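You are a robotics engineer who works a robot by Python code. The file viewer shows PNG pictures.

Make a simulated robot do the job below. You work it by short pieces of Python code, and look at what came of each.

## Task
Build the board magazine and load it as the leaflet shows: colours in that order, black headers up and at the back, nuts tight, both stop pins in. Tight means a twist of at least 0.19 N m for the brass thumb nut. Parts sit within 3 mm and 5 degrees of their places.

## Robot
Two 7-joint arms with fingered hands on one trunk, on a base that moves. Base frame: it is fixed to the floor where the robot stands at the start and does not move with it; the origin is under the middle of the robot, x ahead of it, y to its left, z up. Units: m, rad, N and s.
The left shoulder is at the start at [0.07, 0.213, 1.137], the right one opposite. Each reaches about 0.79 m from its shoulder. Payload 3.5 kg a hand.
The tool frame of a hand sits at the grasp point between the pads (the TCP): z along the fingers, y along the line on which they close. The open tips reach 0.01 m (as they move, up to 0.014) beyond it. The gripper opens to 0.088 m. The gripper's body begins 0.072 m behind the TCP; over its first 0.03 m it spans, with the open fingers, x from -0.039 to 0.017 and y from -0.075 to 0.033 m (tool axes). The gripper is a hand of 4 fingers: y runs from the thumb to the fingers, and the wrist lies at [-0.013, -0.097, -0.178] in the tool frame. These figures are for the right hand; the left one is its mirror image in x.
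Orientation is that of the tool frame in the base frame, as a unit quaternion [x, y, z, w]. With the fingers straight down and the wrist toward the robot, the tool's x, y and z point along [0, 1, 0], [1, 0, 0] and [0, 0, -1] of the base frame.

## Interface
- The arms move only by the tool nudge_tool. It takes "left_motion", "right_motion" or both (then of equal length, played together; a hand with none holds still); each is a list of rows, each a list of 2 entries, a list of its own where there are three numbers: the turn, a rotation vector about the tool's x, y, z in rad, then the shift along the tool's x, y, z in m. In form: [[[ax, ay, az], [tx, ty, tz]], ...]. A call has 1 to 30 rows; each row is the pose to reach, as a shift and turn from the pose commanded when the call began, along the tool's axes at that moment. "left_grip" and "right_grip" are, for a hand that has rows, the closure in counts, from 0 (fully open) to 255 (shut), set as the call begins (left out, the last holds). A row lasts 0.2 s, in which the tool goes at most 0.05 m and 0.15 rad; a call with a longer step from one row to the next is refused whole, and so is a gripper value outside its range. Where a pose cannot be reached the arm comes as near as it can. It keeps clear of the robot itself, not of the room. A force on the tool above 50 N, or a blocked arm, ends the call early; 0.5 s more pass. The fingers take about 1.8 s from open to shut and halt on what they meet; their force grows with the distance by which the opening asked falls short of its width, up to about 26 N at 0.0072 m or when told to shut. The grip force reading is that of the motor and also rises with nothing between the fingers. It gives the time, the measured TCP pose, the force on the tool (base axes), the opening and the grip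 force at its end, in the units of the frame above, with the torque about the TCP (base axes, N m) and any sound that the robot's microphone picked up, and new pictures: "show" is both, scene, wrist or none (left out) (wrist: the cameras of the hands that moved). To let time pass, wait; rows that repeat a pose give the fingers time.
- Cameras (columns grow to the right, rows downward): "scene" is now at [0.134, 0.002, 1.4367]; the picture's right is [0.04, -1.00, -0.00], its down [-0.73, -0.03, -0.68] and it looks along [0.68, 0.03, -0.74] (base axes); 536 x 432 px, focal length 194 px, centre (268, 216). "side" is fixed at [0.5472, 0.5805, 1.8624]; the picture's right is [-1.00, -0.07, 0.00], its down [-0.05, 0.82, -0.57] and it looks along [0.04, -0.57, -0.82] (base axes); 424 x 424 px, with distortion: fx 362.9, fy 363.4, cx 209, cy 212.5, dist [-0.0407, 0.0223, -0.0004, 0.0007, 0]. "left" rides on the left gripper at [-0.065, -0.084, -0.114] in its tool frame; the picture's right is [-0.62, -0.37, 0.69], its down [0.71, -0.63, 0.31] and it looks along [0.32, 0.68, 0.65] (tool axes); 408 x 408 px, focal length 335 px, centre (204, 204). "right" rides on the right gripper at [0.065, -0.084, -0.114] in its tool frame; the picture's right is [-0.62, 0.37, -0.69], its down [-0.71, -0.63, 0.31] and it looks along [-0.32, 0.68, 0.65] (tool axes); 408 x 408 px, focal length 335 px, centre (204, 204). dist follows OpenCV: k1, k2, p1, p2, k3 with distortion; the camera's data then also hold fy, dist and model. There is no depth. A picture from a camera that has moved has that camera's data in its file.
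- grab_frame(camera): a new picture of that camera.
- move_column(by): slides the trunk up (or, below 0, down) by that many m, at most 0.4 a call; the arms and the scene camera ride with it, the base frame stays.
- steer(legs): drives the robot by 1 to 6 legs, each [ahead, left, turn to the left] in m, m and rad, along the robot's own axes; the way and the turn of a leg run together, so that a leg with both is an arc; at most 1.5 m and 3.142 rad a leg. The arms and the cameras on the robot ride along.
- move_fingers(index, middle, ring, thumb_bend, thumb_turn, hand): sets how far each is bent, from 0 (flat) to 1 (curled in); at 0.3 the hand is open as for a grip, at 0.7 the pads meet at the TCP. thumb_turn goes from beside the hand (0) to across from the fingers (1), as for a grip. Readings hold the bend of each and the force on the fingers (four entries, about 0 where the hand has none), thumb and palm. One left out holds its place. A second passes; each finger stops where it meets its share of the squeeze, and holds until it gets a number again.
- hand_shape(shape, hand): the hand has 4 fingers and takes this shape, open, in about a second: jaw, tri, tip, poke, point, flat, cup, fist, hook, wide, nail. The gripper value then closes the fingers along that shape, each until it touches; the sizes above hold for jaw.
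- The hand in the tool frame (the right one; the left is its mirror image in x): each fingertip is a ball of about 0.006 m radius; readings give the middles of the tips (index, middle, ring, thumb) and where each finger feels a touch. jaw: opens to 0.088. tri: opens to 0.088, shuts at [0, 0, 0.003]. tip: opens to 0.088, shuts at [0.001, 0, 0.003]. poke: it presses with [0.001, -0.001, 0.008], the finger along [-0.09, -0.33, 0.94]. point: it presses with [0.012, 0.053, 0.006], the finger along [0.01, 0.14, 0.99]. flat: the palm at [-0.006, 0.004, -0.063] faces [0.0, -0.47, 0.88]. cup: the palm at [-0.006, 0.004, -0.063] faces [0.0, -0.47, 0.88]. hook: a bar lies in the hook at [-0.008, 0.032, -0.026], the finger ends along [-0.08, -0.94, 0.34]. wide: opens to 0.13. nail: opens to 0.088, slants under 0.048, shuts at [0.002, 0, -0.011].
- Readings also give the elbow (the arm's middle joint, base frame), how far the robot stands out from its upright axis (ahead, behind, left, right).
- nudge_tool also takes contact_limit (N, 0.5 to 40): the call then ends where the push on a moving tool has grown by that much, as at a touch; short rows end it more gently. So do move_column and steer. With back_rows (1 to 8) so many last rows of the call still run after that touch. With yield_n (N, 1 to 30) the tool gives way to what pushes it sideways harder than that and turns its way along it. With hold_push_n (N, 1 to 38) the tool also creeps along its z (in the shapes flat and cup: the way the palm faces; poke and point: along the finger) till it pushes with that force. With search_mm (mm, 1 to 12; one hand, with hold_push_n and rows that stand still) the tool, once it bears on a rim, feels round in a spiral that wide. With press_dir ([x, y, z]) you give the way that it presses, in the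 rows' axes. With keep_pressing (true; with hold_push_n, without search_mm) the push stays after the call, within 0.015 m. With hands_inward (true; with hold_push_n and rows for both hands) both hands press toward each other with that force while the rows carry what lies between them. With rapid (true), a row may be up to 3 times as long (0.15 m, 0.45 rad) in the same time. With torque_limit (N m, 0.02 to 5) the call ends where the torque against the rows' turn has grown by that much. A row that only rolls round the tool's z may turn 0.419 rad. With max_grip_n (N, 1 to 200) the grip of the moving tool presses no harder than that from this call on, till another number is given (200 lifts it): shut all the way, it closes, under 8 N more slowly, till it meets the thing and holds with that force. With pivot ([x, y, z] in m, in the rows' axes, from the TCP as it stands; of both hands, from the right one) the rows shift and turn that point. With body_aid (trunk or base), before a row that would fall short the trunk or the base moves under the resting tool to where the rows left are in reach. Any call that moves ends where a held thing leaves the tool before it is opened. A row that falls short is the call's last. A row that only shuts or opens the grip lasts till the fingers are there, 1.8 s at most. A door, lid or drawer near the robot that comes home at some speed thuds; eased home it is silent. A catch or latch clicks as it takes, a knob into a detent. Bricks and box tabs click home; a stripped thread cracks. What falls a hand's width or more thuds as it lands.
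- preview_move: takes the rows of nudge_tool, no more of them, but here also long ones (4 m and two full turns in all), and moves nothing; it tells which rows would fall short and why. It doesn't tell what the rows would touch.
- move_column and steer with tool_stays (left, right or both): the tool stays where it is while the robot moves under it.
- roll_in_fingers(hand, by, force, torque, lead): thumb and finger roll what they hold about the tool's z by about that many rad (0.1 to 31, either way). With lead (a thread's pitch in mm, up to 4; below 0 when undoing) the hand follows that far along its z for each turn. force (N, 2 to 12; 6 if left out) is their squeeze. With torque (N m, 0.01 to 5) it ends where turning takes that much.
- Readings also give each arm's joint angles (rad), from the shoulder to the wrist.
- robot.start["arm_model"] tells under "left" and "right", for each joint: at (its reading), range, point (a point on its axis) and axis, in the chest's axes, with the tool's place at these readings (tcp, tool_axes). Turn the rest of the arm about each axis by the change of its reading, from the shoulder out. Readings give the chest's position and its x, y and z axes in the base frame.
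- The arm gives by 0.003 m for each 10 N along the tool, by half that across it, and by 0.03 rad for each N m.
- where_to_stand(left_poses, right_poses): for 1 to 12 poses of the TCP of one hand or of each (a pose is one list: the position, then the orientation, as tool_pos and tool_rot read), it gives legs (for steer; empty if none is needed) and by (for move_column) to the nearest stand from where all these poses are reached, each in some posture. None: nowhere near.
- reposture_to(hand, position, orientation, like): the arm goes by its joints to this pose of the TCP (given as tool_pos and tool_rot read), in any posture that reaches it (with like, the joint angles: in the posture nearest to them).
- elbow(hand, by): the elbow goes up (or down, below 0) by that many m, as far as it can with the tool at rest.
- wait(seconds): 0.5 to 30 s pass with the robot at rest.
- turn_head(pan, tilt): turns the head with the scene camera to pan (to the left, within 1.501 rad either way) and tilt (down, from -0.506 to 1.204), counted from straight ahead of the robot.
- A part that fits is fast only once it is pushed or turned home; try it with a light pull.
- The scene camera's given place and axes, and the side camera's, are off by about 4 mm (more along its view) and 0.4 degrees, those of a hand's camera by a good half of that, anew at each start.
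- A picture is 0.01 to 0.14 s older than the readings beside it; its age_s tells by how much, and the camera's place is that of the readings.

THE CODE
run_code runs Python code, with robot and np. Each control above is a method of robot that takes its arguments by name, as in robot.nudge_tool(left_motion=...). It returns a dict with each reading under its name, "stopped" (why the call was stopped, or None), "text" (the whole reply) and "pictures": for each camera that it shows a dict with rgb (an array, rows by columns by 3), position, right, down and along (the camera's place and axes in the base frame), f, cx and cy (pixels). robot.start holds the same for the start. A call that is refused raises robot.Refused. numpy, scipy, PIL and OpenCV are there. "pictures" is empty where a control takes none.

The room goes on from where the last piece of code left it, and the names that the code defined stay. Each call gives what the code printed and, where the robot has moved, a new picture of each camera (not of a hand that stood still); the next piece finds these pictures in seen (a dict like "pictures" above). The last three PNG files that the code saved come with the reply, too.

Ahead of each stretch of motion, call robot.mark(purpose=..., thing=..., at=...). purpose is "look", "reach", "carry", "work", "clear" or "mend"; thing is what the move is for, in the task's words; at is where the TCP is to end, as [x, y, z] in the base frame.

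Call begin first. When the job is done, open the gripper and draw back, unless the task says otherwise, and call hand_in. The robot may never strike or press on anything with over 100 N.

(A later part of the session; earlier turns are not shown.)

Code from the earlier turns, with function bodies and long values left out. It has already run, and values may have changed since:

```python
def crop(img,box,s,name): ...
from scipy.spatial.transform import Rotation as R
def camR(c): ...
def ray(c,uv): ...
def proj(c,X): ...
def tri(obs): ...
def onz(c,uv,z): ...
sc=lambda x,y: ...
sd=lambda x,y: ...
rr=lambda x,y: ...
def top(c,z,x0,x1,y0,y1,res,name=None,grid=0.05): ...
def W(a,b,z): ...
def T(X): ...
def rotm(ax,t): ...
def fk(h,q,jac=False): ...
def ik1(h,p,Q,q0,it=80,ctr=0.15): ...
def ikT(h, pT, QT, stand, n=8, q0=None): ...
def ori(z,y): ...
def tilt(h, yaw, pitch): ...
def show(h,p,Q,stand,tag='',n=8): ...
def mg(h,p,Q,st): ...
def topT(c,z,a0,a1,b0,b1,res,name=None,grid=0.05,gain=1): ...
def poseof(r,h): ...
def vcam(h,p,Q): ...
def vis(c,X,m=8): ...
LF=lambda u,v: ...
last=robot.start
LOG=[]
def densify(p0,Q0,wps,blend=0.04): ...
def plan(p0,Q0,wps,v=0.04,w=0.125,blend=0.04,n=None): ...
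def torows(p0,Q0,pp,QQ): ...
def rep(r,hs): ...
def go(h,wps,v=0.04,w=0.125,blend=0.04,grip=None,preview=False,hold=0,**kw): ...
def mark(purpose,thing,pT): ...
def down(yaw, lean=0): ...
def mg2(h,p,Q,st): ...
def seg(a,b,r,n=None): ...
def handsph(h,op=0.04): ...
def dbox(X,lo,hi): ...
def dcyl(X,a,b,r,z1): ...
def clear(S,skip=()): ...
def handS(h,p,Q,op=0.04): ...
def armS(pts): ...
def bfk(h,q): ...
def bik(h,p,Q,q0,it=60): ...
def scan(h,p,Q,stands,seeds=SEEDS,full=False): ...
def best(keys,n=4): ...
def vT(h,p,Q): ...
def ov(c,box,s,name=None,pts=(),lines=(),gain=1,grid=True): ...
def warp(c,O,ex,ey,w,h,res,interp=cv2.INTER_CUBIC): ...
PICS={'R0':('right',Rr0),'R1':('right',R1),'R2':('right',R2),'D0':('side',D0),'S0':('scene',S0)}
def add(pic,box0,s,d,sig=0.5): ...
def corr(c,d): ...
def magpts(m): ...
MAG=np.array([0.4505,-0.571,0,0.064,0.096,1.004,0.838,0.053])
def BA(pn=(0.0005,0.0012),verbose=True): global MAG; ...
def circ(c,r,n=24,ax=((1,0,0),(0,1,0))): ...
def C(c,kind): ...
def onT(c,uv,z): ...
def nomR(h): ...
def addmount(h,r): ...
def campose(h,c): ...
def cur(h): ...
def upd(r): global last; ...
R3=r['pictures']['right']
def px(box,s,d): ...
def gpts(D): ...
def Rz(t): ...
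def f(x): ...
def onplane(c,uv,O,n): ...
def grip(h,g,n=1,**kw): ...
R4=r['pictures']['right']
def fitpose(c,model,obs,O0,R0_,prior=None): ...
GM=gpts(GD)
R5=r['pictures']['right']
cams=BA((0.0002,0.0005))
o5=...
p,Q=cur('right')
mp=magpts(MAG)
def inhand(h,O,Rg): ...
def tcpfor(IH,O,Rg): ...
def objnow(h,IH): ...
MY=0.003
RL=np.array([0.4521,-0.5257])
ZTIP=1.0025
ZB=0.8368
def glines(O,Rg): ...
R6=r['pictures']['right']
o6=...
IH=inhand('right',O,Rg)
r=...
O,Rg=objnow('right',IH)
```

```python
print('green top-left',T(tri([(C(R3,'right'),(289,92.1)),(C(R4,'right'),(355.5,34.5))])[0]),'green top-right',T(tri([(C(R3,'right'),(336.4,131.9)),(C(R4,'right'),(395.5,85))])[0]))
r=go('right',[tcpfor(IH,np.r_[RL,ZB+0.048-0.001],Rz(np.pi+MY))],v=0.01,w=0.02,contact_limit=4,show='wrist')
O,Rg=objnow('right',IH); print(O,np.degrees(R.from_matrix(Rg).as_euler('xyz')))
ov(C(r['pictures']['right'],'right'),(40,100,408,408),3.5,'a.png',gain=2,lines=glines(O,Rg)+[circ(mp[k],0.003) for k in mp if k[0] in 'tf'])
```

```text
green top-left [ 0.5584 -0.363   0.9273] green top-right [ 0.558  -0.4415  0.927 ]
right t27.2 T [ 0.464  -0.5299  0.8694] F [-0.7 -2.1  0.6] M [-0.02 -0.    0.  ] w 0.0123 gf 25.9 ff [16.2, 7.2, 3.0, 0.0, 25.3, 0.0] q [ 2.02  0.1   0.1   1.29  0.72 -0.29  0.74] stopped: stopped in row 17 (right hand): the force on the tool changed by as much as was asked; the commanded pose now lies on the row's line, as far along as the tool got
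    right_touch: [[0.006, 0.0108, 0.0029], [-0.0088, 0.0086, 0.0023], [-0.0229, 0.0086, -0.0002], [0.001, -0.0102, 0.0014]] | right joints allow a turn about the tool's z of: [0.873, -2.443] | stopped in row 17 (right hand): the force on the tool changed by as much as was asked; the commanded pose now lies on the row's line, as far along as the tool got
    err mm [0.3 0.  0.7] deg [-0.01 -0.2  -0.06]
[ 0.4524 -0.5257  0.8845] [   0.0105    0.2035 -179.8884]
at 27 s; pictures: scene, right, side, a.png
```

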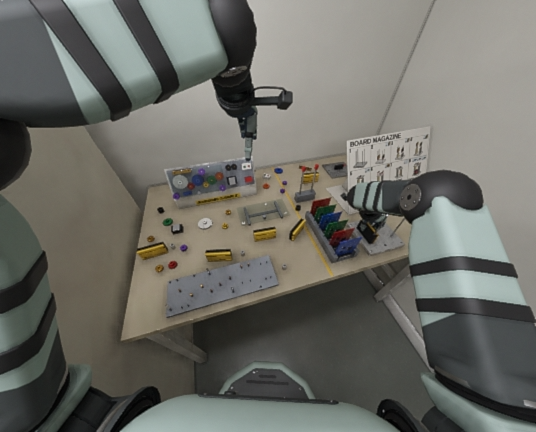

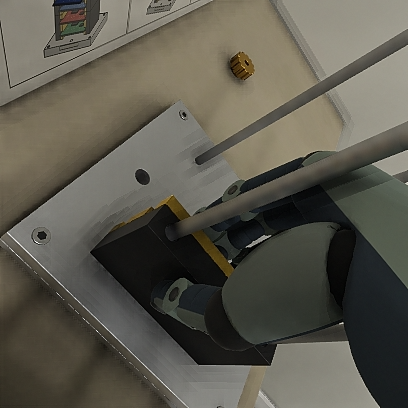

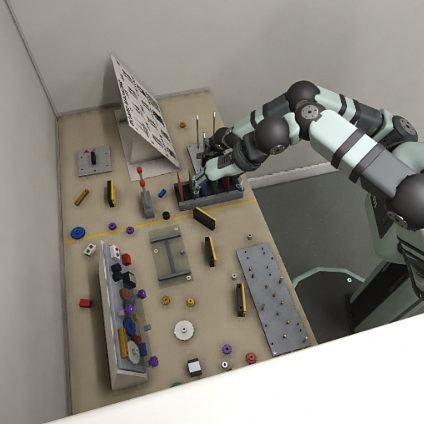

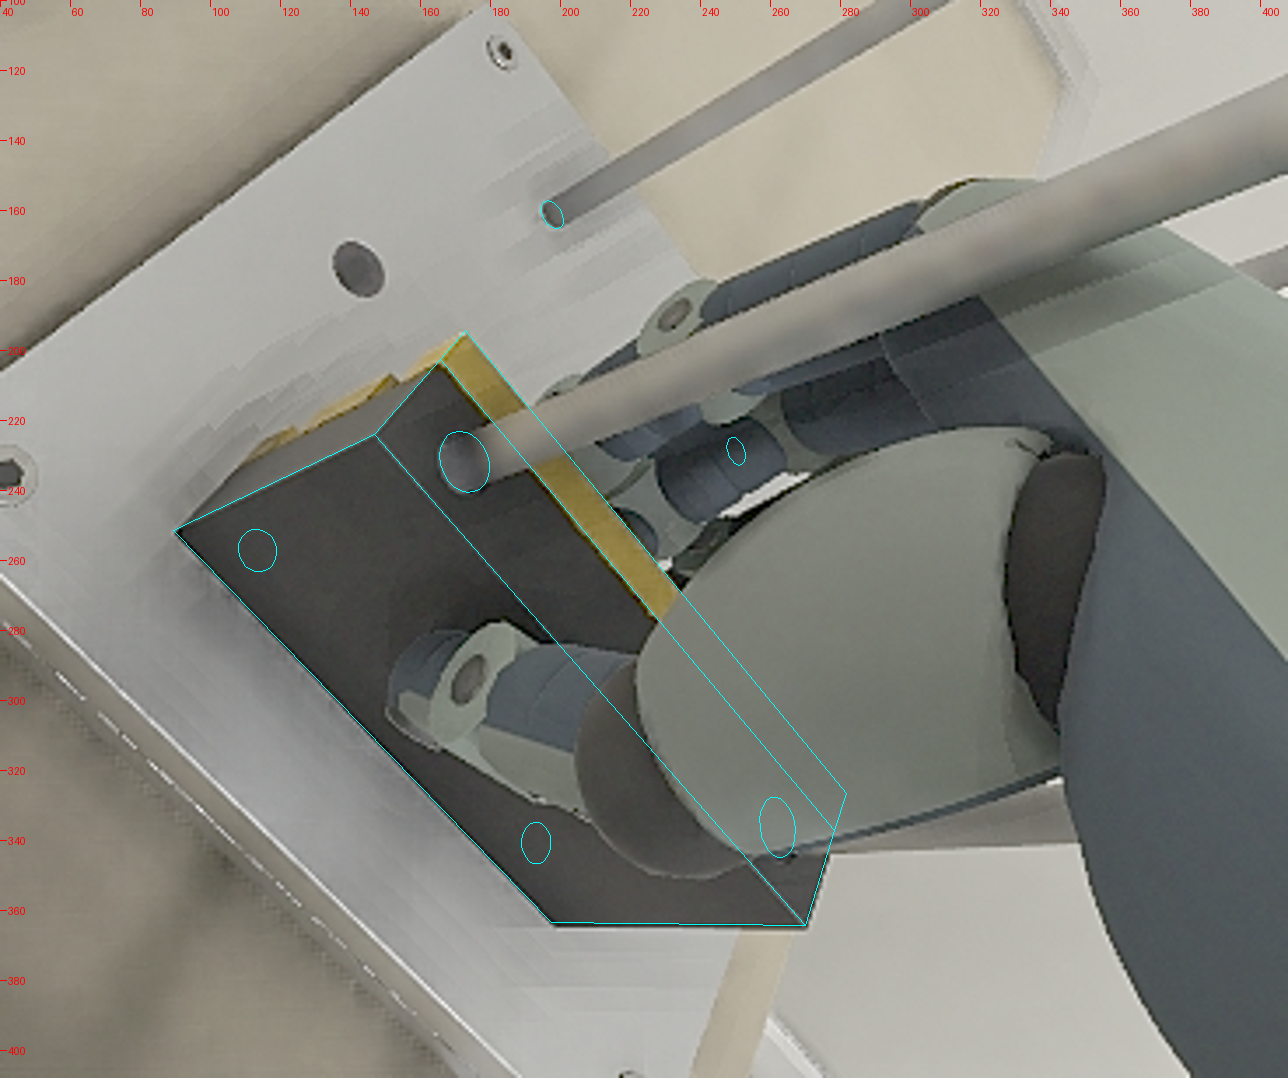

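```python
p,Q=cur('right')
mark('clear','guide block',p+[0,0,0.17])
r=grip('right',150)
r=go('right',[(p+[0,0,0.10],None),(p+[0,0,0.16],None)],v=0.035,show='wrist')
R7=r['pictures']['right']
G3=np.array([0.5615,-0.159,0.869]);Qg=down(-4.9+4)
pg=G3+0.0105*Qg[:,0]-0.003*Qg[:,1]+[0,0,-0.016]
go('right',[((0.47,-0.45,1.04),down(-75)),((0.54,-0.22,0.97),Qg),(pg+[0,0,0.05],Qg),(pg,Qg)],preview=True)
```

```text
right t28.6 T [ 0.4642 -0.5295  0.8693] F [ 0.5 -0.8 -0.1] M [-0.01 -0.02  0.04] w 0.0366 gf 0.1 ff [0.2, 0.0, 0.0, 0.0, 0.1, 0.0] q [ 2.02  0.1   0.1   1.29  0.72 -0.29  0.74] stopped: None
    left_mean force: [-0.12, -0.03, 0.1] | right_mean force: [0.14, -0.52, 0.16] | right joints allow a turn about the tool's z of: [0.873, -2.443]
    tips [[0.0063, 0.0246, 0.0024], [-0.0094, 0.0242, 0.0025], [-0.0223, 0.0237, 0.0002], [0.0001, -0.0254, 0.0035]]
right t30.5 T [ 0.4631 -0.5296  1.0282] F [0.1 1.1 0.8] M [-0.   -0.04  0.  ] w 0.0368 gf 0.0 ff [0.0, 0.2, 0.0, 0.0, 0.1, 0.1] q [ 2.34  0.06  0.06  1.28  0.8  -0.57  0.55] stopped: None
    right joints allow a turn about the tool's z of: [0.873, -2.269]
    err mm [-0.4 -0.   0.4] deg [ 0.    0.03 -0.17]
17 rows; every row is in reach
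right fingertips at the last pose, as now bent (base frame): [[0.597, 0.053, 0.85], [0.602, 0.038, 0.85], [0.606, 0.025, 0.853], [0.552, 0.032, 0.85]]
at 30 s; pictures: scene, right, side
```

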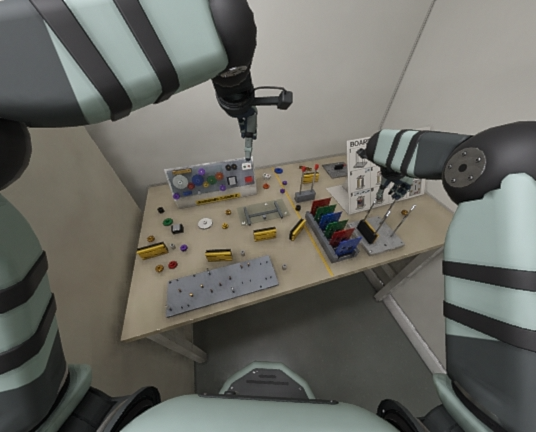

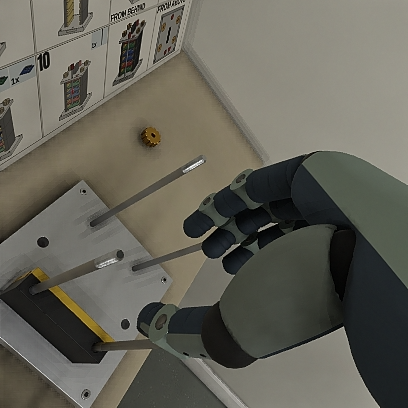

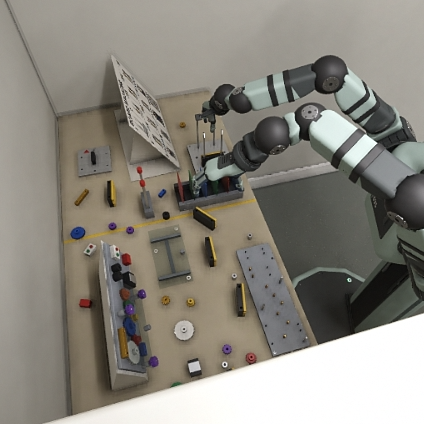

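```python
stands=[(a,b,y,z) for a in (0.0,0.05,0.1,0.14) for b in np.arange(-0.45,-0.19,0.04) for y in (-0.6,-0.45,-0.33,-0.15,0) for z in (1.14,1.2,1.27)]
M={}
M['lG5']=scan('left',(0.6,0.23,0.853),down(0),stands)
M['rG2']=scan('right',(0.54,-0.275,0.853),down(40),stands)
M['lR']=np.minimum(*[scan('left',(0.441,-0.619,z),down(-94),stands) for z in (0.88,1.05)])
M['rL']=np.minimum(*[scan('right',(0.441,-0.529,z),down(94),stands) for z in (0.92,1.05)])
M['lG6']=scan('left',(0.835,-0.49,0.853),down(-6),stands)
best(['lG5','rG2','lR','rL'],6);best(['lR','rL'],6);best(['lG5','lR'],4);best(['lG6','lR'],4)
```

```text
['lG5', 'rG2', 'lR', 'rL'] [([0.14, -0.21, -0.6, 1.14], 0.19), ([0.14, -0.37, -0.15, 1.14], 0.18), ([0.1, -0.21, -0.6, 1.14], 0.18), ([0.1, -0.37, -0.15, 1.14], 0.17), ([0.1, -0.25, -0.45, 1.14], 0.16), ([0.1, -0.41, 0.0, 1.14], 0.16)]
['lR', 'rL'] [([0.05, -0.41, -0.33, 1.14], 0.56), ([0.05, -0.41, -0.33, 1.2], 0.55), ([0.1, -0.37, -0.45, 1.2], 0.55), ([0.05, -0.37, -0.45, 1.14], 0.54), ([0.05, -0.45, -0.33, 1.2], 0.53), ([0.05, -0.45, -0.33, 1.14], 0.52)]
['lG5', 'lR'] [([0.05, -0.33, -0.6, 1.2], 0.65), ([0.1, -0.33, -0.6, 1.2], 0.58), ([0.1, -0.33, -0.6, 1.27], 0.58), ([0.0, -0.33, -0.6, 1.14], 0.56)]
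['lG6', 'lR'] [([0.14, -0.33, -0.6, 1.2], 0.45), ([0.14, -0.33, -0.6, 1.14], 0.44), ([0.1, -0.41, -0.45, 1.14], 0.44), ([0.1, -0.37, -0.6, 1.14], 0.43)]
at 30 s; pictures: none, as the robot has not moved
```

```python
for j,s_ in enumerate(stands):
    if s_[3]==1.14 and min(M['lR'][j],M['rL'][j])>0.3: print(np.round(s_,2),{k:round(float(v[j]),2) for k,v in M.items()})
mark('reach','guide block',pg)
r=go('right',[((0.47,-0.45,1.04),down(-75)),((0.54,-0.22,0.97),Qg),(pg+[0,0,0.05],Qg)],grip=120,show='wrist')
R8=r['pictures']['right']
ov(C(R8,'right'),(20,170,260,400),5.5,'a.png',gain=2,lines=glines(G3,Rz(np.radians(90-4.9))))
```

```text
[ 0.   -0.45 -0.33  1.14] {'lG5': -1.0, 'rG2': -1.0, 'lR': 0.57, 'rL': 0.45, 'lG6': -1.0}
[ 0.   -0.45 -0.15  1.14] {'lG5': -1.0, 'rG2': -1.0, 'lR': 0.44, 'rL': 0.58, 'lG6': -1.0}
[ 0.   -0.41 -0.45  1.14] {'lG5': -1.0, 'rG2': -1.0, 'lR': 0.56, 'rL': 0.35, 'lG6': -1.0}
[ 0.   -0.41 -0.33  1.14] {'lG5': -1.0, 'rG2': -1.0, 'lR': 0.57, 'rL': 0.52, 'lG6': -1.0}
[ 0.   -0.41 -0.15  1.14] {'lG5': -1.0, 'rG2': -1.0, 'lR': 0.3, 'rL': 0.55, 'lG6': -1.0}
[ 0.   -0.37 -0.45  1.14] {'lG5': 0.16, 'rG2': -1.0, 'lR': 0.6, 'rL': 0.42, 'lG6': -1.0}
[ 0.   -0.37 -0.33  1.14] {'lG5': 0.25, 'rG2': -1.0, 'lR': 0.43, 'rL': 0.58, 'lG6': -1.0}
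[ 0.   -0.33 -0.45  1.14] {'lG5': 0.52, 'rG2': -1.0, 'lR': 0.47, 'rL': 0.47, 'lG6': -1.0}
[ 0.   -0.29 -0.6   1.14] {'lG5': 0.64, 'rG2': -1.0, 'lR': 0.54, 'rL': 0.32, 'lG6': -1.0}
[ 0.   -0.29 -0.45  1.14] {'lG5': 0.79, 'rG2': -1.0, 'lR': 0.32, 'rL': 0.52, 'lG6': -1.0}
[ 0.   -0.25 -0.6   1.14] {'lG5': 0.58, 'rG2': -1.0, 'lR': 0.41, 'rL': 0.36, 'lG6': -1.0}
[ 0.05 -0.45 -0.45  1.14] {'lG5': -1.0, 'rG2': -1.0, 'lR': 0.46, 'rL': 0.4, 'lG6': 0.29}
[ 0.05 -0.45 -0.33  1.14] {'lG5': -1.0, 'rG2': -1.0, 'lR': 0.52, 'rL': 0.57, 'lG6': -1.0}
[ 0.05 -0.45 -0.15  1.14] {'lG5': -1.0, 'rG2': -1.0, 'lR': 0.47, 'rL': 0.52, 'lG6': -1.0}
[ 0.05 -0.41 -0.45  1.14] {'lG5': 0.14, 'rG2': -1.0, 'lR': 0.51, 'rL': 0.48, 'lG6': -1.0}
[ 0.05 -0.41 -0.33  1.14] {'lG5': 0.23, 'rG2': -1.0, 'lR': 0.56, 'rL': 0.57, 'lG6': -1.0}
[ 0.05 -0.41 -0.15  1.14] {'lG5': 0.15, 'rG2': -1.0, 'lR': 0.34, 'rL': 0.47, 'lG6': -1.0}
[ 0.05 -0.37 -0.6   1.14] {'lG5': 0.49, 'rG2': -1.0, 'lR': 0.48, 'rL': 0.33, 'lG6': 0.3}
[ 0.05 -0.37 -0.45  1.14] {'lG5': 0.59, 'rG2': -1.0, 'lR': 0.55, 'rL': 0.54, 'lG6': -1.0}
[ 0.05 -0.37 -0.33  1.14] {'lG5': 0.54, 'rG2': -1.0, 'lR': 0.44, 'rL': 0.55, 'lG6': -1.0}
[ 0.05 -0.33 -0.6   1.14] {'lG5': 0.58, 'rG2': -1.0, 'lR': 0.53, 'rL': 0.38, 'lG6': -1.0}
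[ 0.05 -0.33 -0.45  1.14] {'lG5': 0.68, 'rG2': -1.0, 'lR': 0.47, 'rL': 0.58, 'lG6': -1.0}
[ 0.05 -0.33 -0.33  1.14] {'lG5': 0.78, 'rG2': 0.05, 'lR': 0.3, 'rL': 0.52, 'lG6': -1.0}
[ 0.05 -0.29 -0.6   1.14] {'lG5': 0.5, 'rG2': -1.0, 'lR': 0.54, 'rL': 0.43, 'lG6': -1.0}
[ 0.05 -0.29 -0.45  1.14] {'lG5': 0.63, 'rG2': 0.02, 'lR': 0.33, 'rL': 0.6, 'lG6': -1.0}
[ 0.05 -0.25 -0.6   1.14] {'lG5': 0.45, 'rG2': -1.0, 'lR': 0.4, 'rL': 0.47, 'lG6': -1.0}
[ 0.1  -0.45 -0.45  1.14] {'lG5': -1.0, 'rG2': -1.0, 'lR': 0.34, 'rL': 0.52, 'lG6': 0.57}
[ 0.1  -0.45 -0.33  1.14] {'lG5': 0.04, 'rG2': -1.0, 'lR': 0.45, 'rL': 0.53, 'lG6': 0.37}
[ 0.1  -0.45 -0.15  1.14] {'lG5': 0.04, 'rG2': -1.0, 'lR': 0.47, 'rL': 0.37, 'lG6': -1.0}
[ 0.1  -0.41 -0.6   1.14] {'lG5': 0.33, 'rG2': -1.0, 'lR': 0.33, 'rL': 0.4, 'lG6': 0.71}
[ 0.1  -0.41 -0.45  1.14] {'lG5': 0.49, 'rG2': -1.0, 'lR': 0.46, 'rL': 0.56, 'lG6': 0.44}
[ 0.1  -0.41 -0.33  1.14] {'lG5': 0.54, 'rG2': -1.0, 'lR': 0.51, 'rL': 0.52, 'lG6': 0.25}
[ 0.1  -0.41 -0.15  1.14] {'lG5': 0.53, 'rG2': 0.04, 'lR': 0.34, 'rL': 0.36, 'lG6': -1.0}
[ 0.1  -0.37 -0.6   1.14] {'lG5': 0.53, 'rG2': -1.0, 'lR': 0.43, 'rL': 0.46, 'lG6': 0.56}
[ 0.1  -0.37 -0.45  1.14] {'lG5': 0.62, 'rG2': -1.0, 'lR': 0.5, 'rL': 0.54, 'lG6': 0.32}
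[ 0.1  -0.37 -0.33  1.14] {'lG5': 0.72, 'rG2': -1.0, 'lR': 0.42, 'rL': 0.48, 'lG6': 0.05}
[ 0.1  -0.33 -0.6   1.14] {'lG5': 0.46, 'rG2': -1.0, 'lR': 0.48, 'rL': 0.51, 'lG6': 0.43}
[ 0.1  -0.33 -0.45  1.14] {'lG5': 0.54, 'rG2': -1.0, 'lR': 0.44, 'rL': 0.51, 'lG6': 0.19}
[ 0.1  -0.29 -0.6   1.14] {'lG5': 0.4, 'rG2': -1.0, 'lR': 0.5, 'rL': 0.54, 'lG6': 0.32}
[ 0.1  -0.29 -0.45  1.14] {'lG5': 0.49, 'rG2': 0.12, 'lR': 0.31, 'rL': 0.48, 'lG6': -1.0}
[ 0.1  -0.25 -0.6   1.14] {'lG5': 0.35, 'rG2': 0.07, 'lR': 0.37, 'rL': 0.56, 'lG6': -1.0}
[ 0.14 -0.45 -0.33  1.14] {'lG5': 0.36, 'rG2': -1.0, 'lR': 0.35, 'rL': 0.37, 'lG6': 0.43}
[ 0.14 -0.41 -0.45  1.14] {'lG5': 0.63, 'rG2': -1.0, 'lR': 0.38, 'rL': 0.46, 'lG6': 0.5}
[ 0.14 -0.41 -0.33  1.14] {'lG5': 0.7, 'rG2': -1.0, 'lR': 0.46, 'rL': 0.36, 'lG6': 0.29}
[ 0.14 -0.37 -0.6   1.14] {'lG5': 0.43, 'rG2': -1.0, 'lR': 0.39, 'rL': 0.55, 'lG6': 0.69}
[ 0.14 -0.37 -0.45  1.14] {'lG5': 0.53, 'rG2': -1.0, 'lR': 0.46, 'rL': 0.47, 'lG6': 0.35}
[ 0.14 -0.37 -0.33  1.14] {'lG5': 0.61, 'rG2': 0.02, 'lR': 0.38, 'rL': 0.36, 'lG6': 0.16}
[ 0.14 -0.33 -0.6   1.14] {'lG5': 0.38, 'rG2': -1.0, 'lR': 0.44, 'rL': 0.53, 'lG6': 0.48}
[ 0.14 -0.33 -0.45  1.14] {'lG5': 0.46, 'rG2': 0.03, 'lR': 0.39, 'rL': 0.45, 'lG6': 0.22}
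[ 0.14 -0.29 -0.6   1.14] {'lG5': 0.32, 'rG2': 0.02, 'lR': 0.44, 'rL': 0.5, 'lG6': 0.32}
[ 0.14 -0.25 -0.6   1.14] {'lG5': 0.27, 'rG2': 0.14, 'lR': 0.32, 'rL': 0.49, 'lG6': 0.21}
right t34.7 T [ 0.5594 -0.1488  0.9019] F [ 1.8 -0.1  0.3] M [ 0.02 -0.02 -0.01] w 0.0456 gf 0.1 ff [0.0, 0.0, 0.0, 0.0, 0.0, 0.0] q [ 2.2  -0.24  0.5   1.49  0.32 -0.03 -0.04] stopped: None
    right joints allow a turn about the tool's z of: [0.175, -1.571]
    err mm [ 0.  -0.1 -0.9] deg [-0.31  0.21 -0.06]
at 35 s; pictures: scene, right, side, a.png
```

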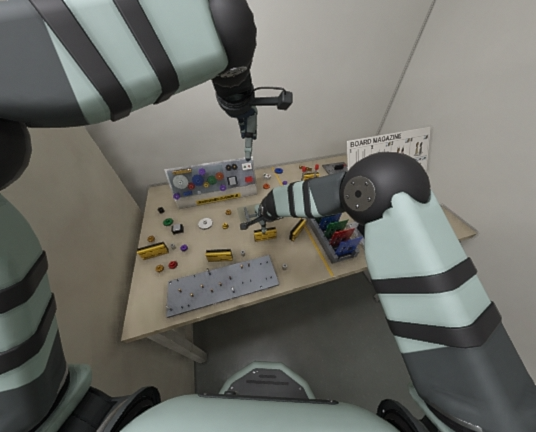

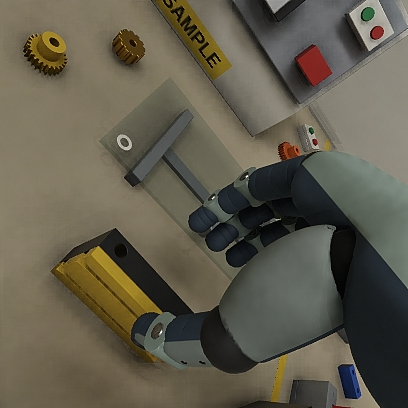

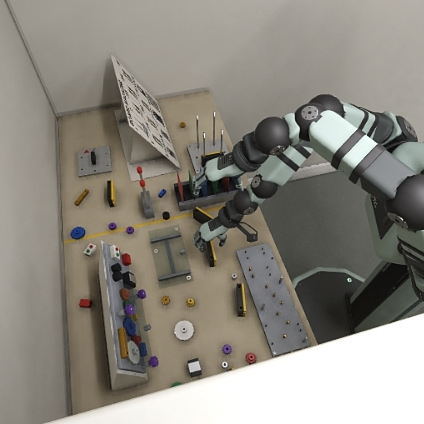

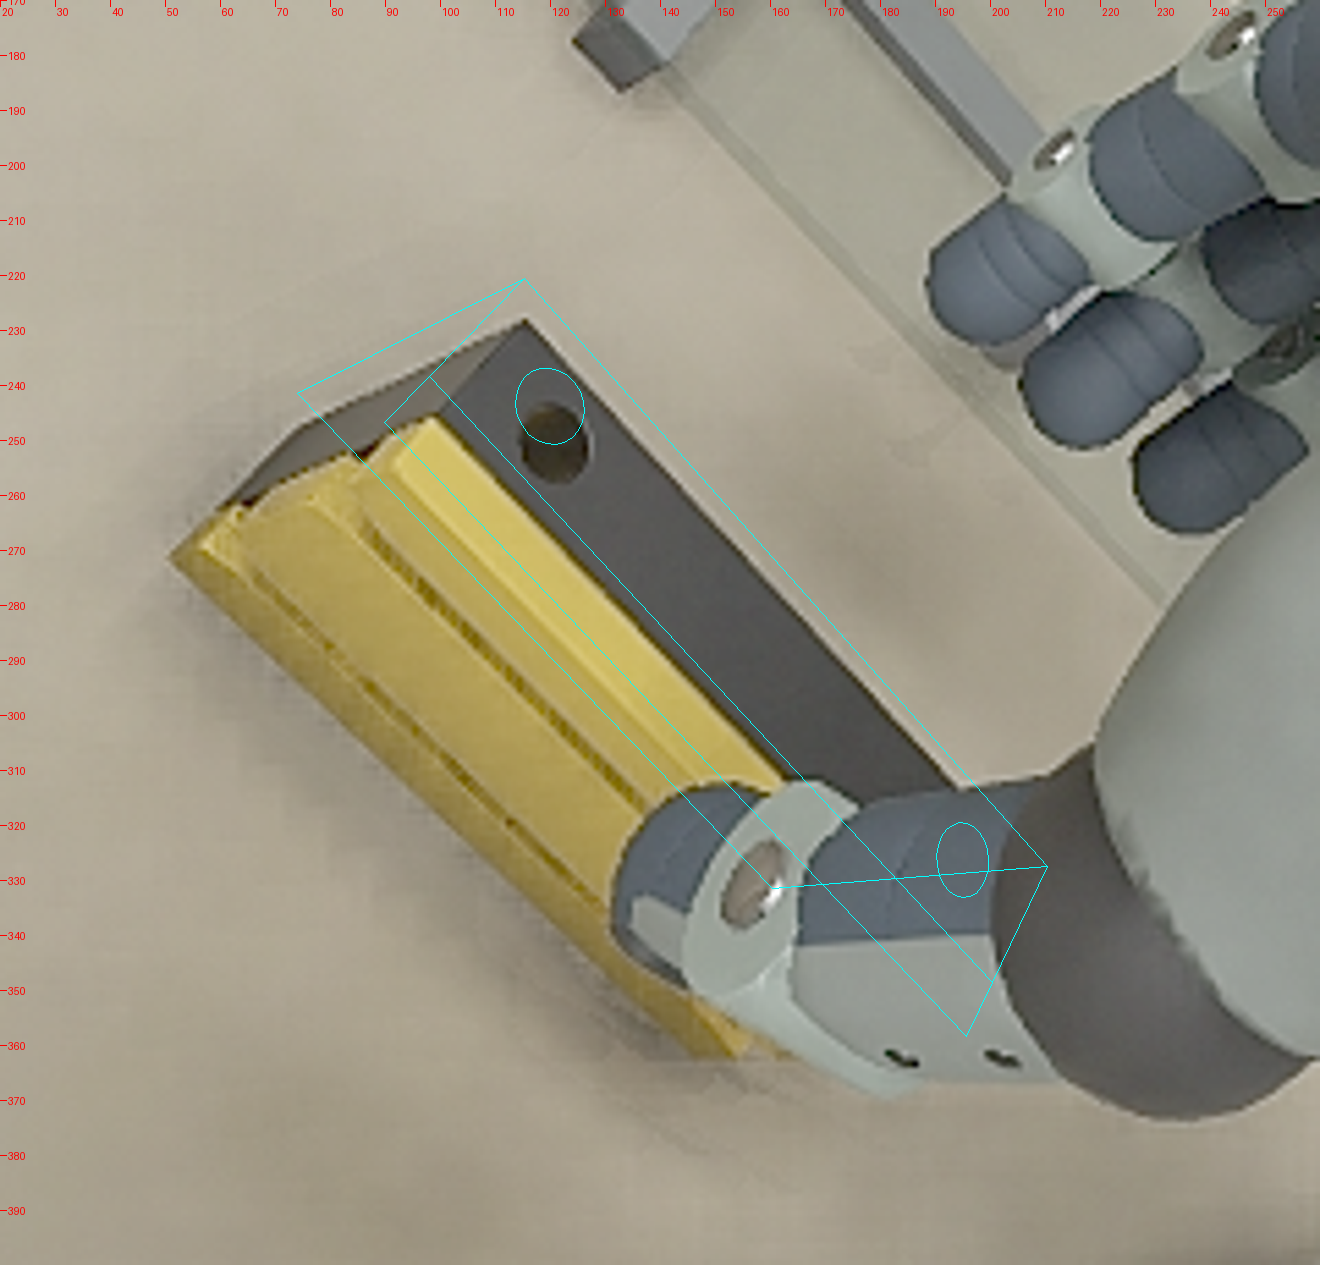

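```python
o8=px((20,170),5.5,dict(hp=(556,443),otp=(526,318),jtp=(436,416),ytp=(390,459),obp=(297,428),ybp=(168,559),ybm=(722,1061)))
O,Rg=fitpose(C(R8,'right'),GM,o8,G3,Rz(np.radians(85)),prior=[1,1,0.0007,0.003,0.003,1]); print(O,np.degrees(R.from_matrix(Rg).as_euler('xyz')))
G3f=(O,Rg)
stands=[(a,b,y,z) for a in (0.06,0.1,0.13) for b in np.arange(-0.41,-0.19,0.04) for y in (-0.6,-0.45,-0.33,-0.15) for z in (1.14,1.22)]
M={}
M['lG5']=scan('left',(0.6,0.23,0.853),down(0),stands)
M['lR']=np.minimum(*[scan('left',(0.441,-0.619,z),down(-94),stands) for z in (0.88,1.05)])
M['rL']=np.minimum(*[scan('right',(0.441,-0.529,z),down(94),stands) for z in (0.92,1.05)])
M['lG6']=scan('left',(0.835,-0.49,0.853),down(-6),stands)
for ln in (0,15,30):
    M['rG2_%d'%ln]=scan('right',(0.545,-0.285,0.853),down(41,ln),stands)
    M['rLt_%d'%ln]=np.minimum(*[scan('right',(0.45,-0.529,z),down(94,ln),stands) for z in (0.96,1.05)])
    best(['lG5','lR','rL','rG2_%d'%ln,'rLt_%d'%ln])
```

```text
res [ 0.4 -0.4  0.2 -1.1 -0.3  0.2  0.2  1.3  0.5 -0.2  0.3  0.8 -1.8 -0.8 -0.  -0.   1.2 -1.2  0.3  0. ] sd [0.3 0.2 0.5 2.1 2.4 3.3]
[ 0.5594 -0.161   0.8712] [ 0.0949  0.5075 86.9252]
['lG5', 'lR', 'rL', 'rG2_0', 'rLt_0'] [([0.1, -0.37, -0.15, 1.14], 0.2), ([0.13, -0.21, -0.6, 1.14], 0.2), ([0.1, -0.21, -0.6, 1.14], 0.2), ([0.13, -0.37, -0.15, 1.14], 0.19)]
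['lG5', 'lR', 'rL', 'rG2_15', 'rLt_15'] [([0.1, -0.33, -0.33, 1.14], 0.28), ([0.13, -0.29, -0.45, 1.14], 0.28), ([0.13, -0.33, -0.33, 1.14], 0.26), ([0.1, -0.41, -0.15, 1.14], 0.26)]
['lG5', 'lR', 'rL', 'rG2_30', 'rLt_30'] [([0.1, -0.41, -0.15, 1.14], 0.34), ([0.13, -0.37, -0.33, 1.14], 0.3), ([0.1, -0.33, -0.33, 1.14], 0.29), ([0.1, -0.29, -0.45, 1.14], 0.29)]
at 35 s; pictures: none, as the robot has not moved
```

```python
o8b={k:v for k,v in o8.items() if k not in('ybm',)}
O,Rg=fitpose(C(R8,'right'),GM,o8b,G3,Rz(np.radians(85.5)),prior=[1,1,0.0003,0.001,0.001,0.02]); print(O,np.degrees(R.from_matrix(Rg).as_euler('xyz')))
ov(C(R8,'right'),(20,170,260,400),4,'b.png',gain=2,lines=glines(O,Rg))
yw=np.degrees(R.from_matrix(Rg).as_euler('xyz'))[2]-90
Qg=down(yw+3); pg=np.r_[O[:2],0.853]+0.0105*Qg[:,0]-0.003*Qg[:,1]
r=go('right',[(pg,Qg)],v=0.02,show='wrist')
r=grip('right',255,n=2,show='wrist')
R9=r['pictures']['right']
ov(R9,(40,150,300,408),5,'a.png',gain=2)
```

```text
res [-0.1  0.1  0.4 -0.4 -0.5  0.1 -0.1  0.8  0.6 -0.5 -0.1 -0.4 -0.  -0.  -0.  -0.   0.2 -0. ] sd [0.4 0.1 0.3 1.  1.  8.6]
[ 0.5592 -0.1615  0.869 ] [ 0.0324  0.0081 85.4257]
right t36.1 T [ 0.5555 -0.1508  0.8538] F [0.4 0.5 0.9] M [-0.02  0.03 -0.01] w 0.0456 gf 0.0 ff [0.0, 0.0, 0.1, 0.1, 0.1, 0.0] q [ 2.06 -0.22  0.52  1.46  0.36  0.07 -0.08] stopped: None
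    right joints allow a turn about the tool's z of: [0.524, -1.571]
    err mm [-0.8 -0.3  0.8] deg [0.21 0.13 0.04]
right t38.3 T [ 0.5556 -0.1503  0.854 ] F [-1.3 -0.1 -0.4] M [ 0.04  0.01 -0.01] w 0.0151 gf 25.5 ff [13.3, 7.9, 2.3, 0.0, 23.3, 0.0] q [ 2.06 -0.22  0.52  1.46  0.36  0.07 -0.08] stopped: None
    left_mean force: [0.08, -0.01, -0.08] | right_mean force: [-0.03, -0.07, 0.16] | right_touch: [[0.0054, 0.013, 0.0026], [-0.0088, 0.0095, 0.0028], [-0.022, 0.0086, -0.0002], [0.0017, -0.0084, 0.0018]] | right joints allow a turn about the tool's z of: [0.524, -1.571]
    tips [[0.0045, 0.0156, 0.0032], [-0.0096, 0.0137, 0.0028], [-0.023, 0.0114, 0.0003], [0.0016, -0.0108, 0.002]]
at 38 s; pictures: scene, right, side, b.png, a.png
```

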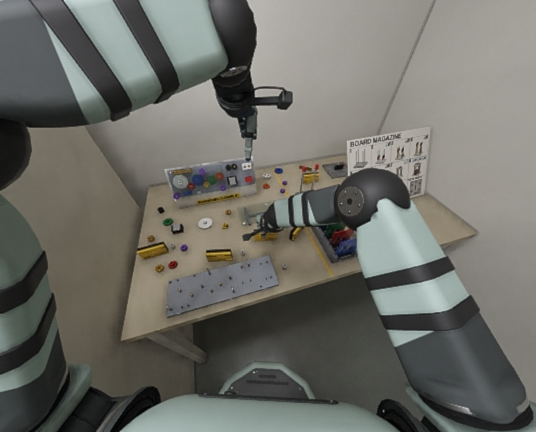

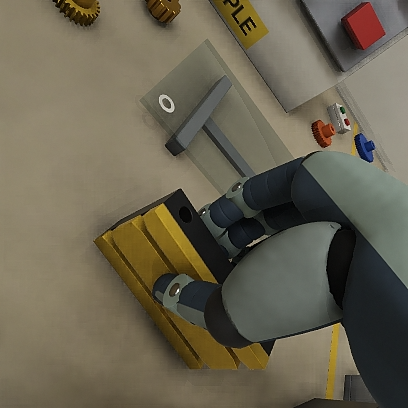

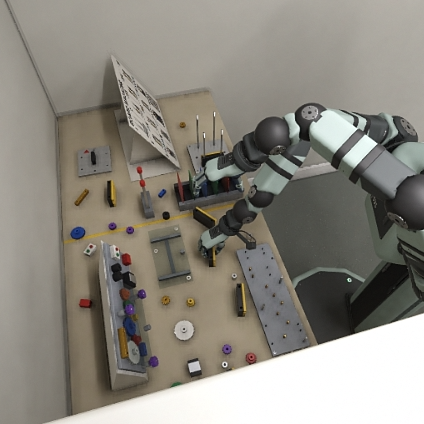

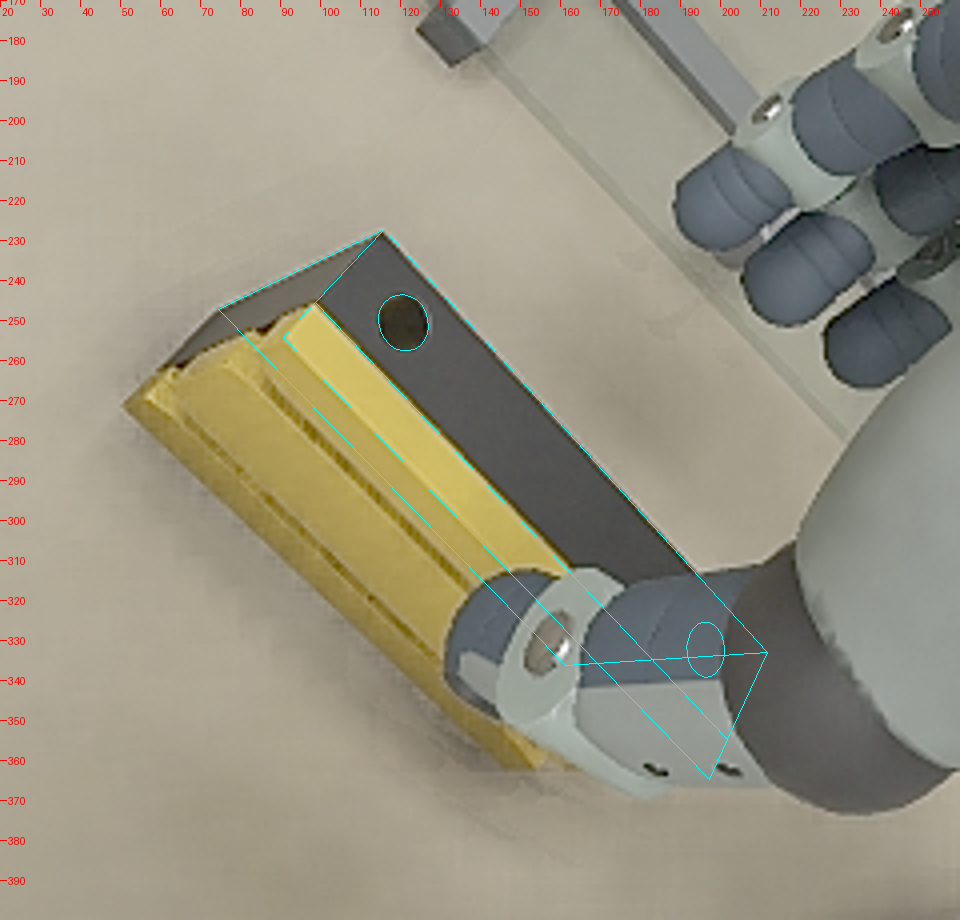

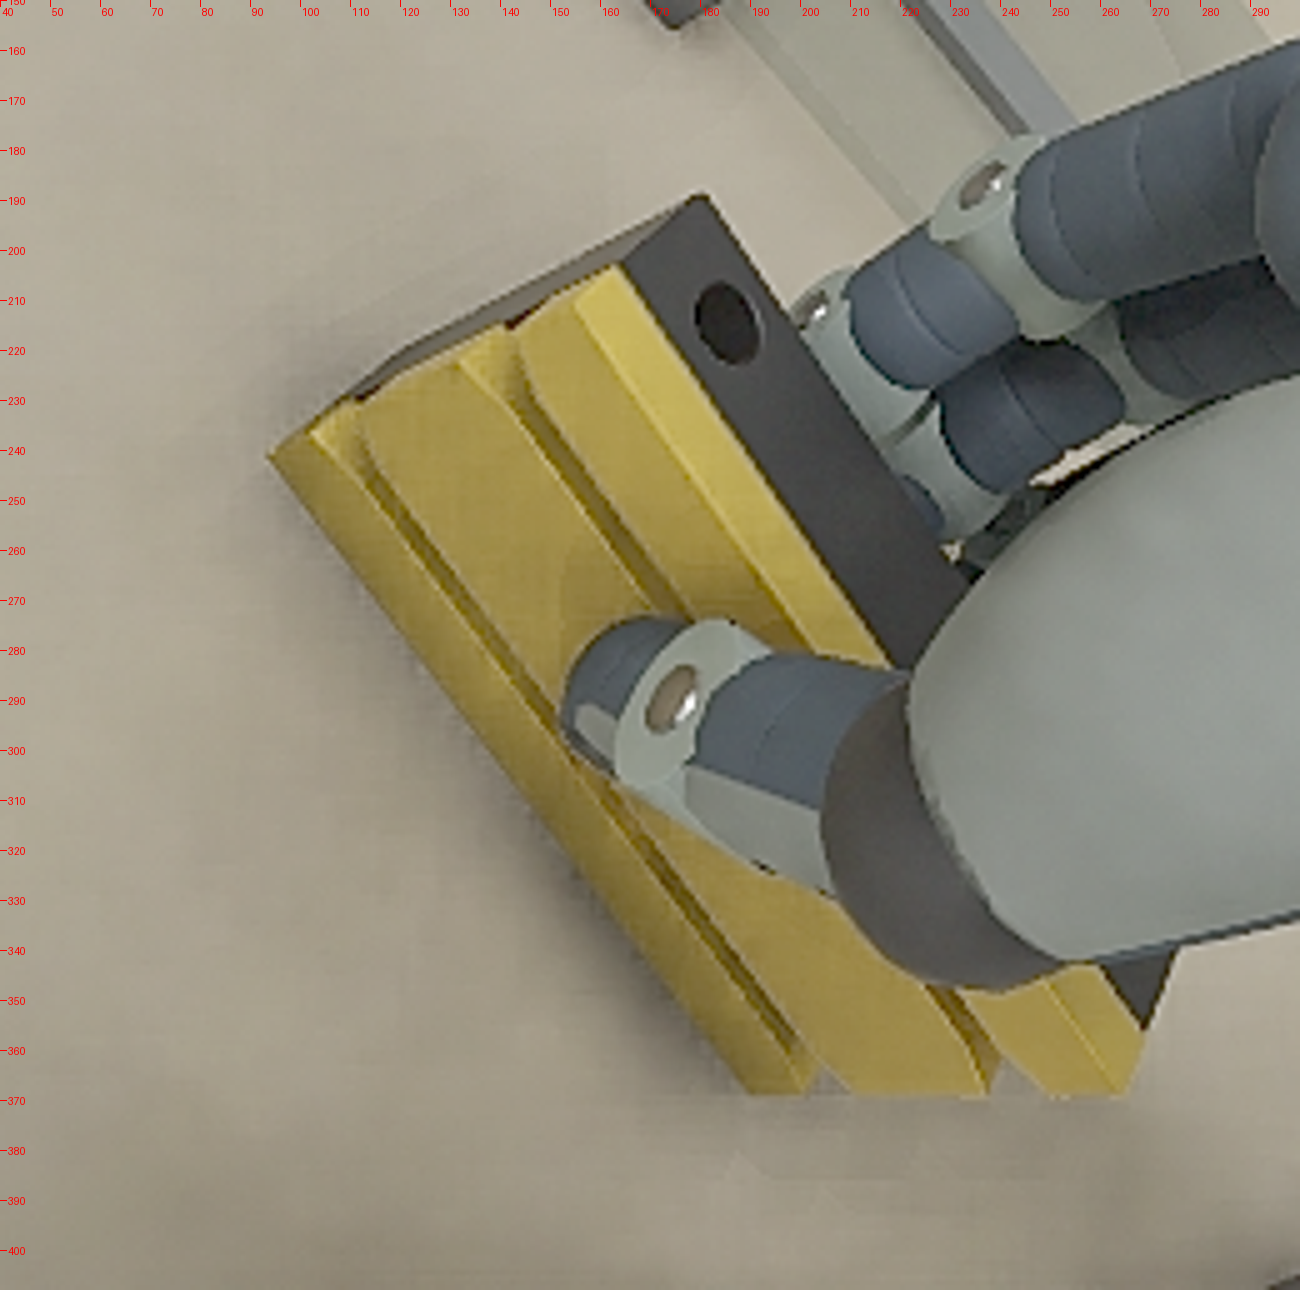

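```python
def go2(wl,wr,v=0.04,w=0.125,blend=0.04,gl=None,gr=None,preview=False,**kw):
    S={};n=0
    for h,wp in (('left',wl),('right',wr)):
        p0,Q0=cur(h);S[h]=(p0,Q0,wp);n=max(n,len(plan(p0,Q0,wp,v,w,blend)[0]))
    assert n<=30,n
    a={};E={}
    for h,(p0,Q0,wp) in S.items():
        pp,QQ=plan(p0,Q0,wp,v,w,blend,n);a[h+'_motion']=torows(p0,Q0,pp,QQ);E[h]=(pp[-1],QQ[-1])
    if preview: print(n,'rows;',robot.preview_move(**a)['text']);return
    if gl is not None:a['left_grip']=int(gl)
    if gr is not None:a['right_grip']=int(gr)
    r=upd(robot.nudge_tool(**a,**kw));rep(r,['left','right'])
    for h in E:
        p,Q=cur(h);print('    ',h,'err mm',np.round((p-E[h][0])*1000,1),'deg',np.round(np.degrees(R.from_matrix(Q@E[h][1].T).as_rotvec()),2),'elbow',T(r[h+'_elbow']))
    return r
G4=np.array([0.5163,0.0155,0.869]);Qg=down(-13.2)
pg=G4-0.0105*Qg[:,0]-0.003*Qg[:,1]+[0,0,-0.016]
p,Q=cur('right')
wl=[((0.53,-0.02,1.17),None),(pg+[0,0,0.16],Qg),(pg+[0,0,0.05],Qg)]
wr=[(p+[-0.005,-0.01,0.07],None),((0.45,-0.28,1.02),None),((0.30,-0.40,1.09),down(0))]
go2(wl,wr,preview=True)
def hh(wl,wr,v=0.04,w=0.125):
    (pl,Ql),(pr,Qr)=cur('left'),cur('right');n=max(len(plan(pl,Ql,wl,v,w)[0]),len(plan(pr,Qr,wr,v,w)[0]))
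    A=plan(pl,Ql,wl,v,w,n=n);B=plan(pr,Qr,wr,v,w,n=n);out=[]
    for i in range(n):
        a=handS('left',A[0][i],A[1][i]);b=handS('right',B[0][i],B[1][i])
        out.append((np.linalg.norm(a[:,None,:3]-b[None,:,:3],axis=-1)-a[:,None,3]-b[None,:,3]).min())
    return np.round(out,3)
print(hh(wl,wr))
```

```text
13 rows; every row is in reach
left fingertips at the last pose, as now bent (base frame): [[0.532, 0.17, 0.902], [0.531, 0.184, 0.901], [0.53, 0.198, 0.904], [0.433, 0.165, 0.903]]
right fingertips at the last pose, as now bent (base frame): [[0.427, -0.272, 1.086], [0.43, -0.287, 1.086], [0.432, -0.3, 1.089], [0.402, -0.284, 1.087]]
[0.132 0.113 0.121 0.13  0.15  0.132 0.137 0.162 0.199 0.243 0.291 0.323 0.34 ]
at 38 s; pictures: scene, side
```

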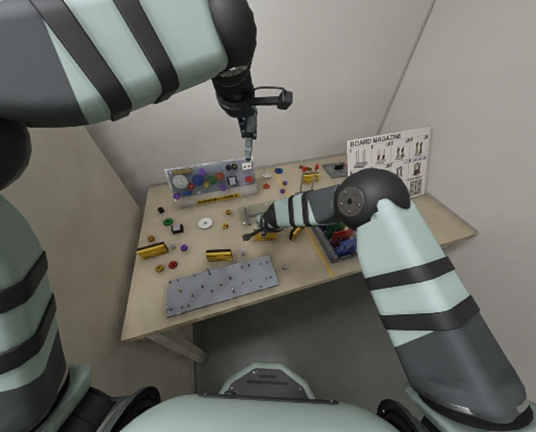

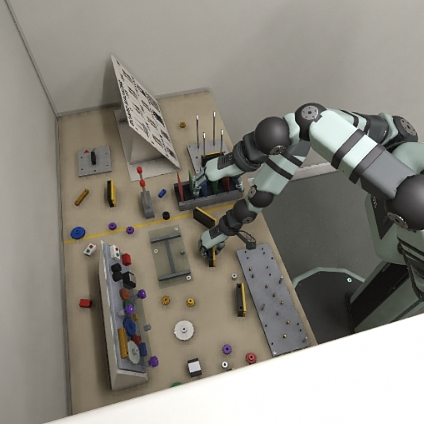

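```python
def swivel(h,q):
    p,Q,pts=fk(h,np.array(q));s,e,w=pts[1],pts[3],pts[5];u=(w-s)/np.linalg.norm(w-s)
    d=(e-s)-u*((e-s)@u);up=np.array([0,0,1.])-u*u[2];up/=np.linalg.norm(up);out=np.cross(up,u)*(1 if h=='left' else -1)
    return round(np.degrees(np.arctan2(d@out,d@up))),round(np.linalg.norm(d),2)
print('left',swivel('left',last['left_joint angles']))
for r_ in [robot.start]+LOG: print(swivel('right',r_['right_joint angles']),end=' ')
```

```text
left (20, np.float64(0.14))
(-23, np.float64(0.21)) (-15, np.float64(0.07)) (-29, np.float64(0.16)) (1, np.float64(0.24)) (4, np.float64(0.23)) (4, np.float64(0.23)) (-10, np.float64(0.14)) (-6, np.float64(0.15)) (-4, np.float64(0.15)) (-3, np.float64(0.15)) (-3, np.float64(0.15)) (-5, np.float64(0.15)) (11, np.float64(0.18)) (16, np.float64(0.17)) (16, np.float64(0.17))
at 38 s; pictures: none, as the robot has not moved
```

```python
mark('reach','guide block',pg)
r=go2(wl,wr,gl=120,show='both')
L1=r['pictures']['left']
ov(C(L1,'left'),(148,170,388,400),5.5,'a.png',gain=2,lines=glines(G4,Rz(np.radians(90-13.2))))
```

```text
left t42.1 T [0.5112 0.006  0.9043] F [ 1.   0.3 -0.5] M [ 0.03 -0.02  0.03] w 0.0443 gf 0.0 ff [0.0, 0.1, 0.0, 0.0, 0.0, 0.1] q [2.27 0.47 0.68 2.18 0.84 0.41 0.04] stopped: None
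right t42.1 T [ 0.3025 -0.4009  1.0902] F [-0.1 -0.6  0. ] M [ 0.03 -0.02 -0.02] w 0.0147 gf 26.4 ff [11.7, 9.0, 4.0, 0.0, 24.9, 0.0] q [ 2.98  1.18  0.73  2.21  1.17 -0.28 -0.87] stopped: None
    right_touch: [[0.0049, 0.0117, 0.003], [-0.0075, 0.0102, 0.003], [-0.0231, 0.0078, 0.0007], [0.0008, -0.0089, 0.0022]] | left joints allow a turn about the tool's z of: [3.665, -3.316] | right joints allow a turn about the tool's z of: [2.793, -3.316]
     left err mm [-0.7 -0.3  1.6] deg [-0.06  0.17 -0.26] elbow [0.3791 0.2166 1.2921]
     right err mm [ 0.5 -1.4 -1.2] deg [-0.11 -0.12  0.15] elbow [-0.0477 -0.488   1.2612]
at 42 s; pictures: scene, right, left, side, a.png
```

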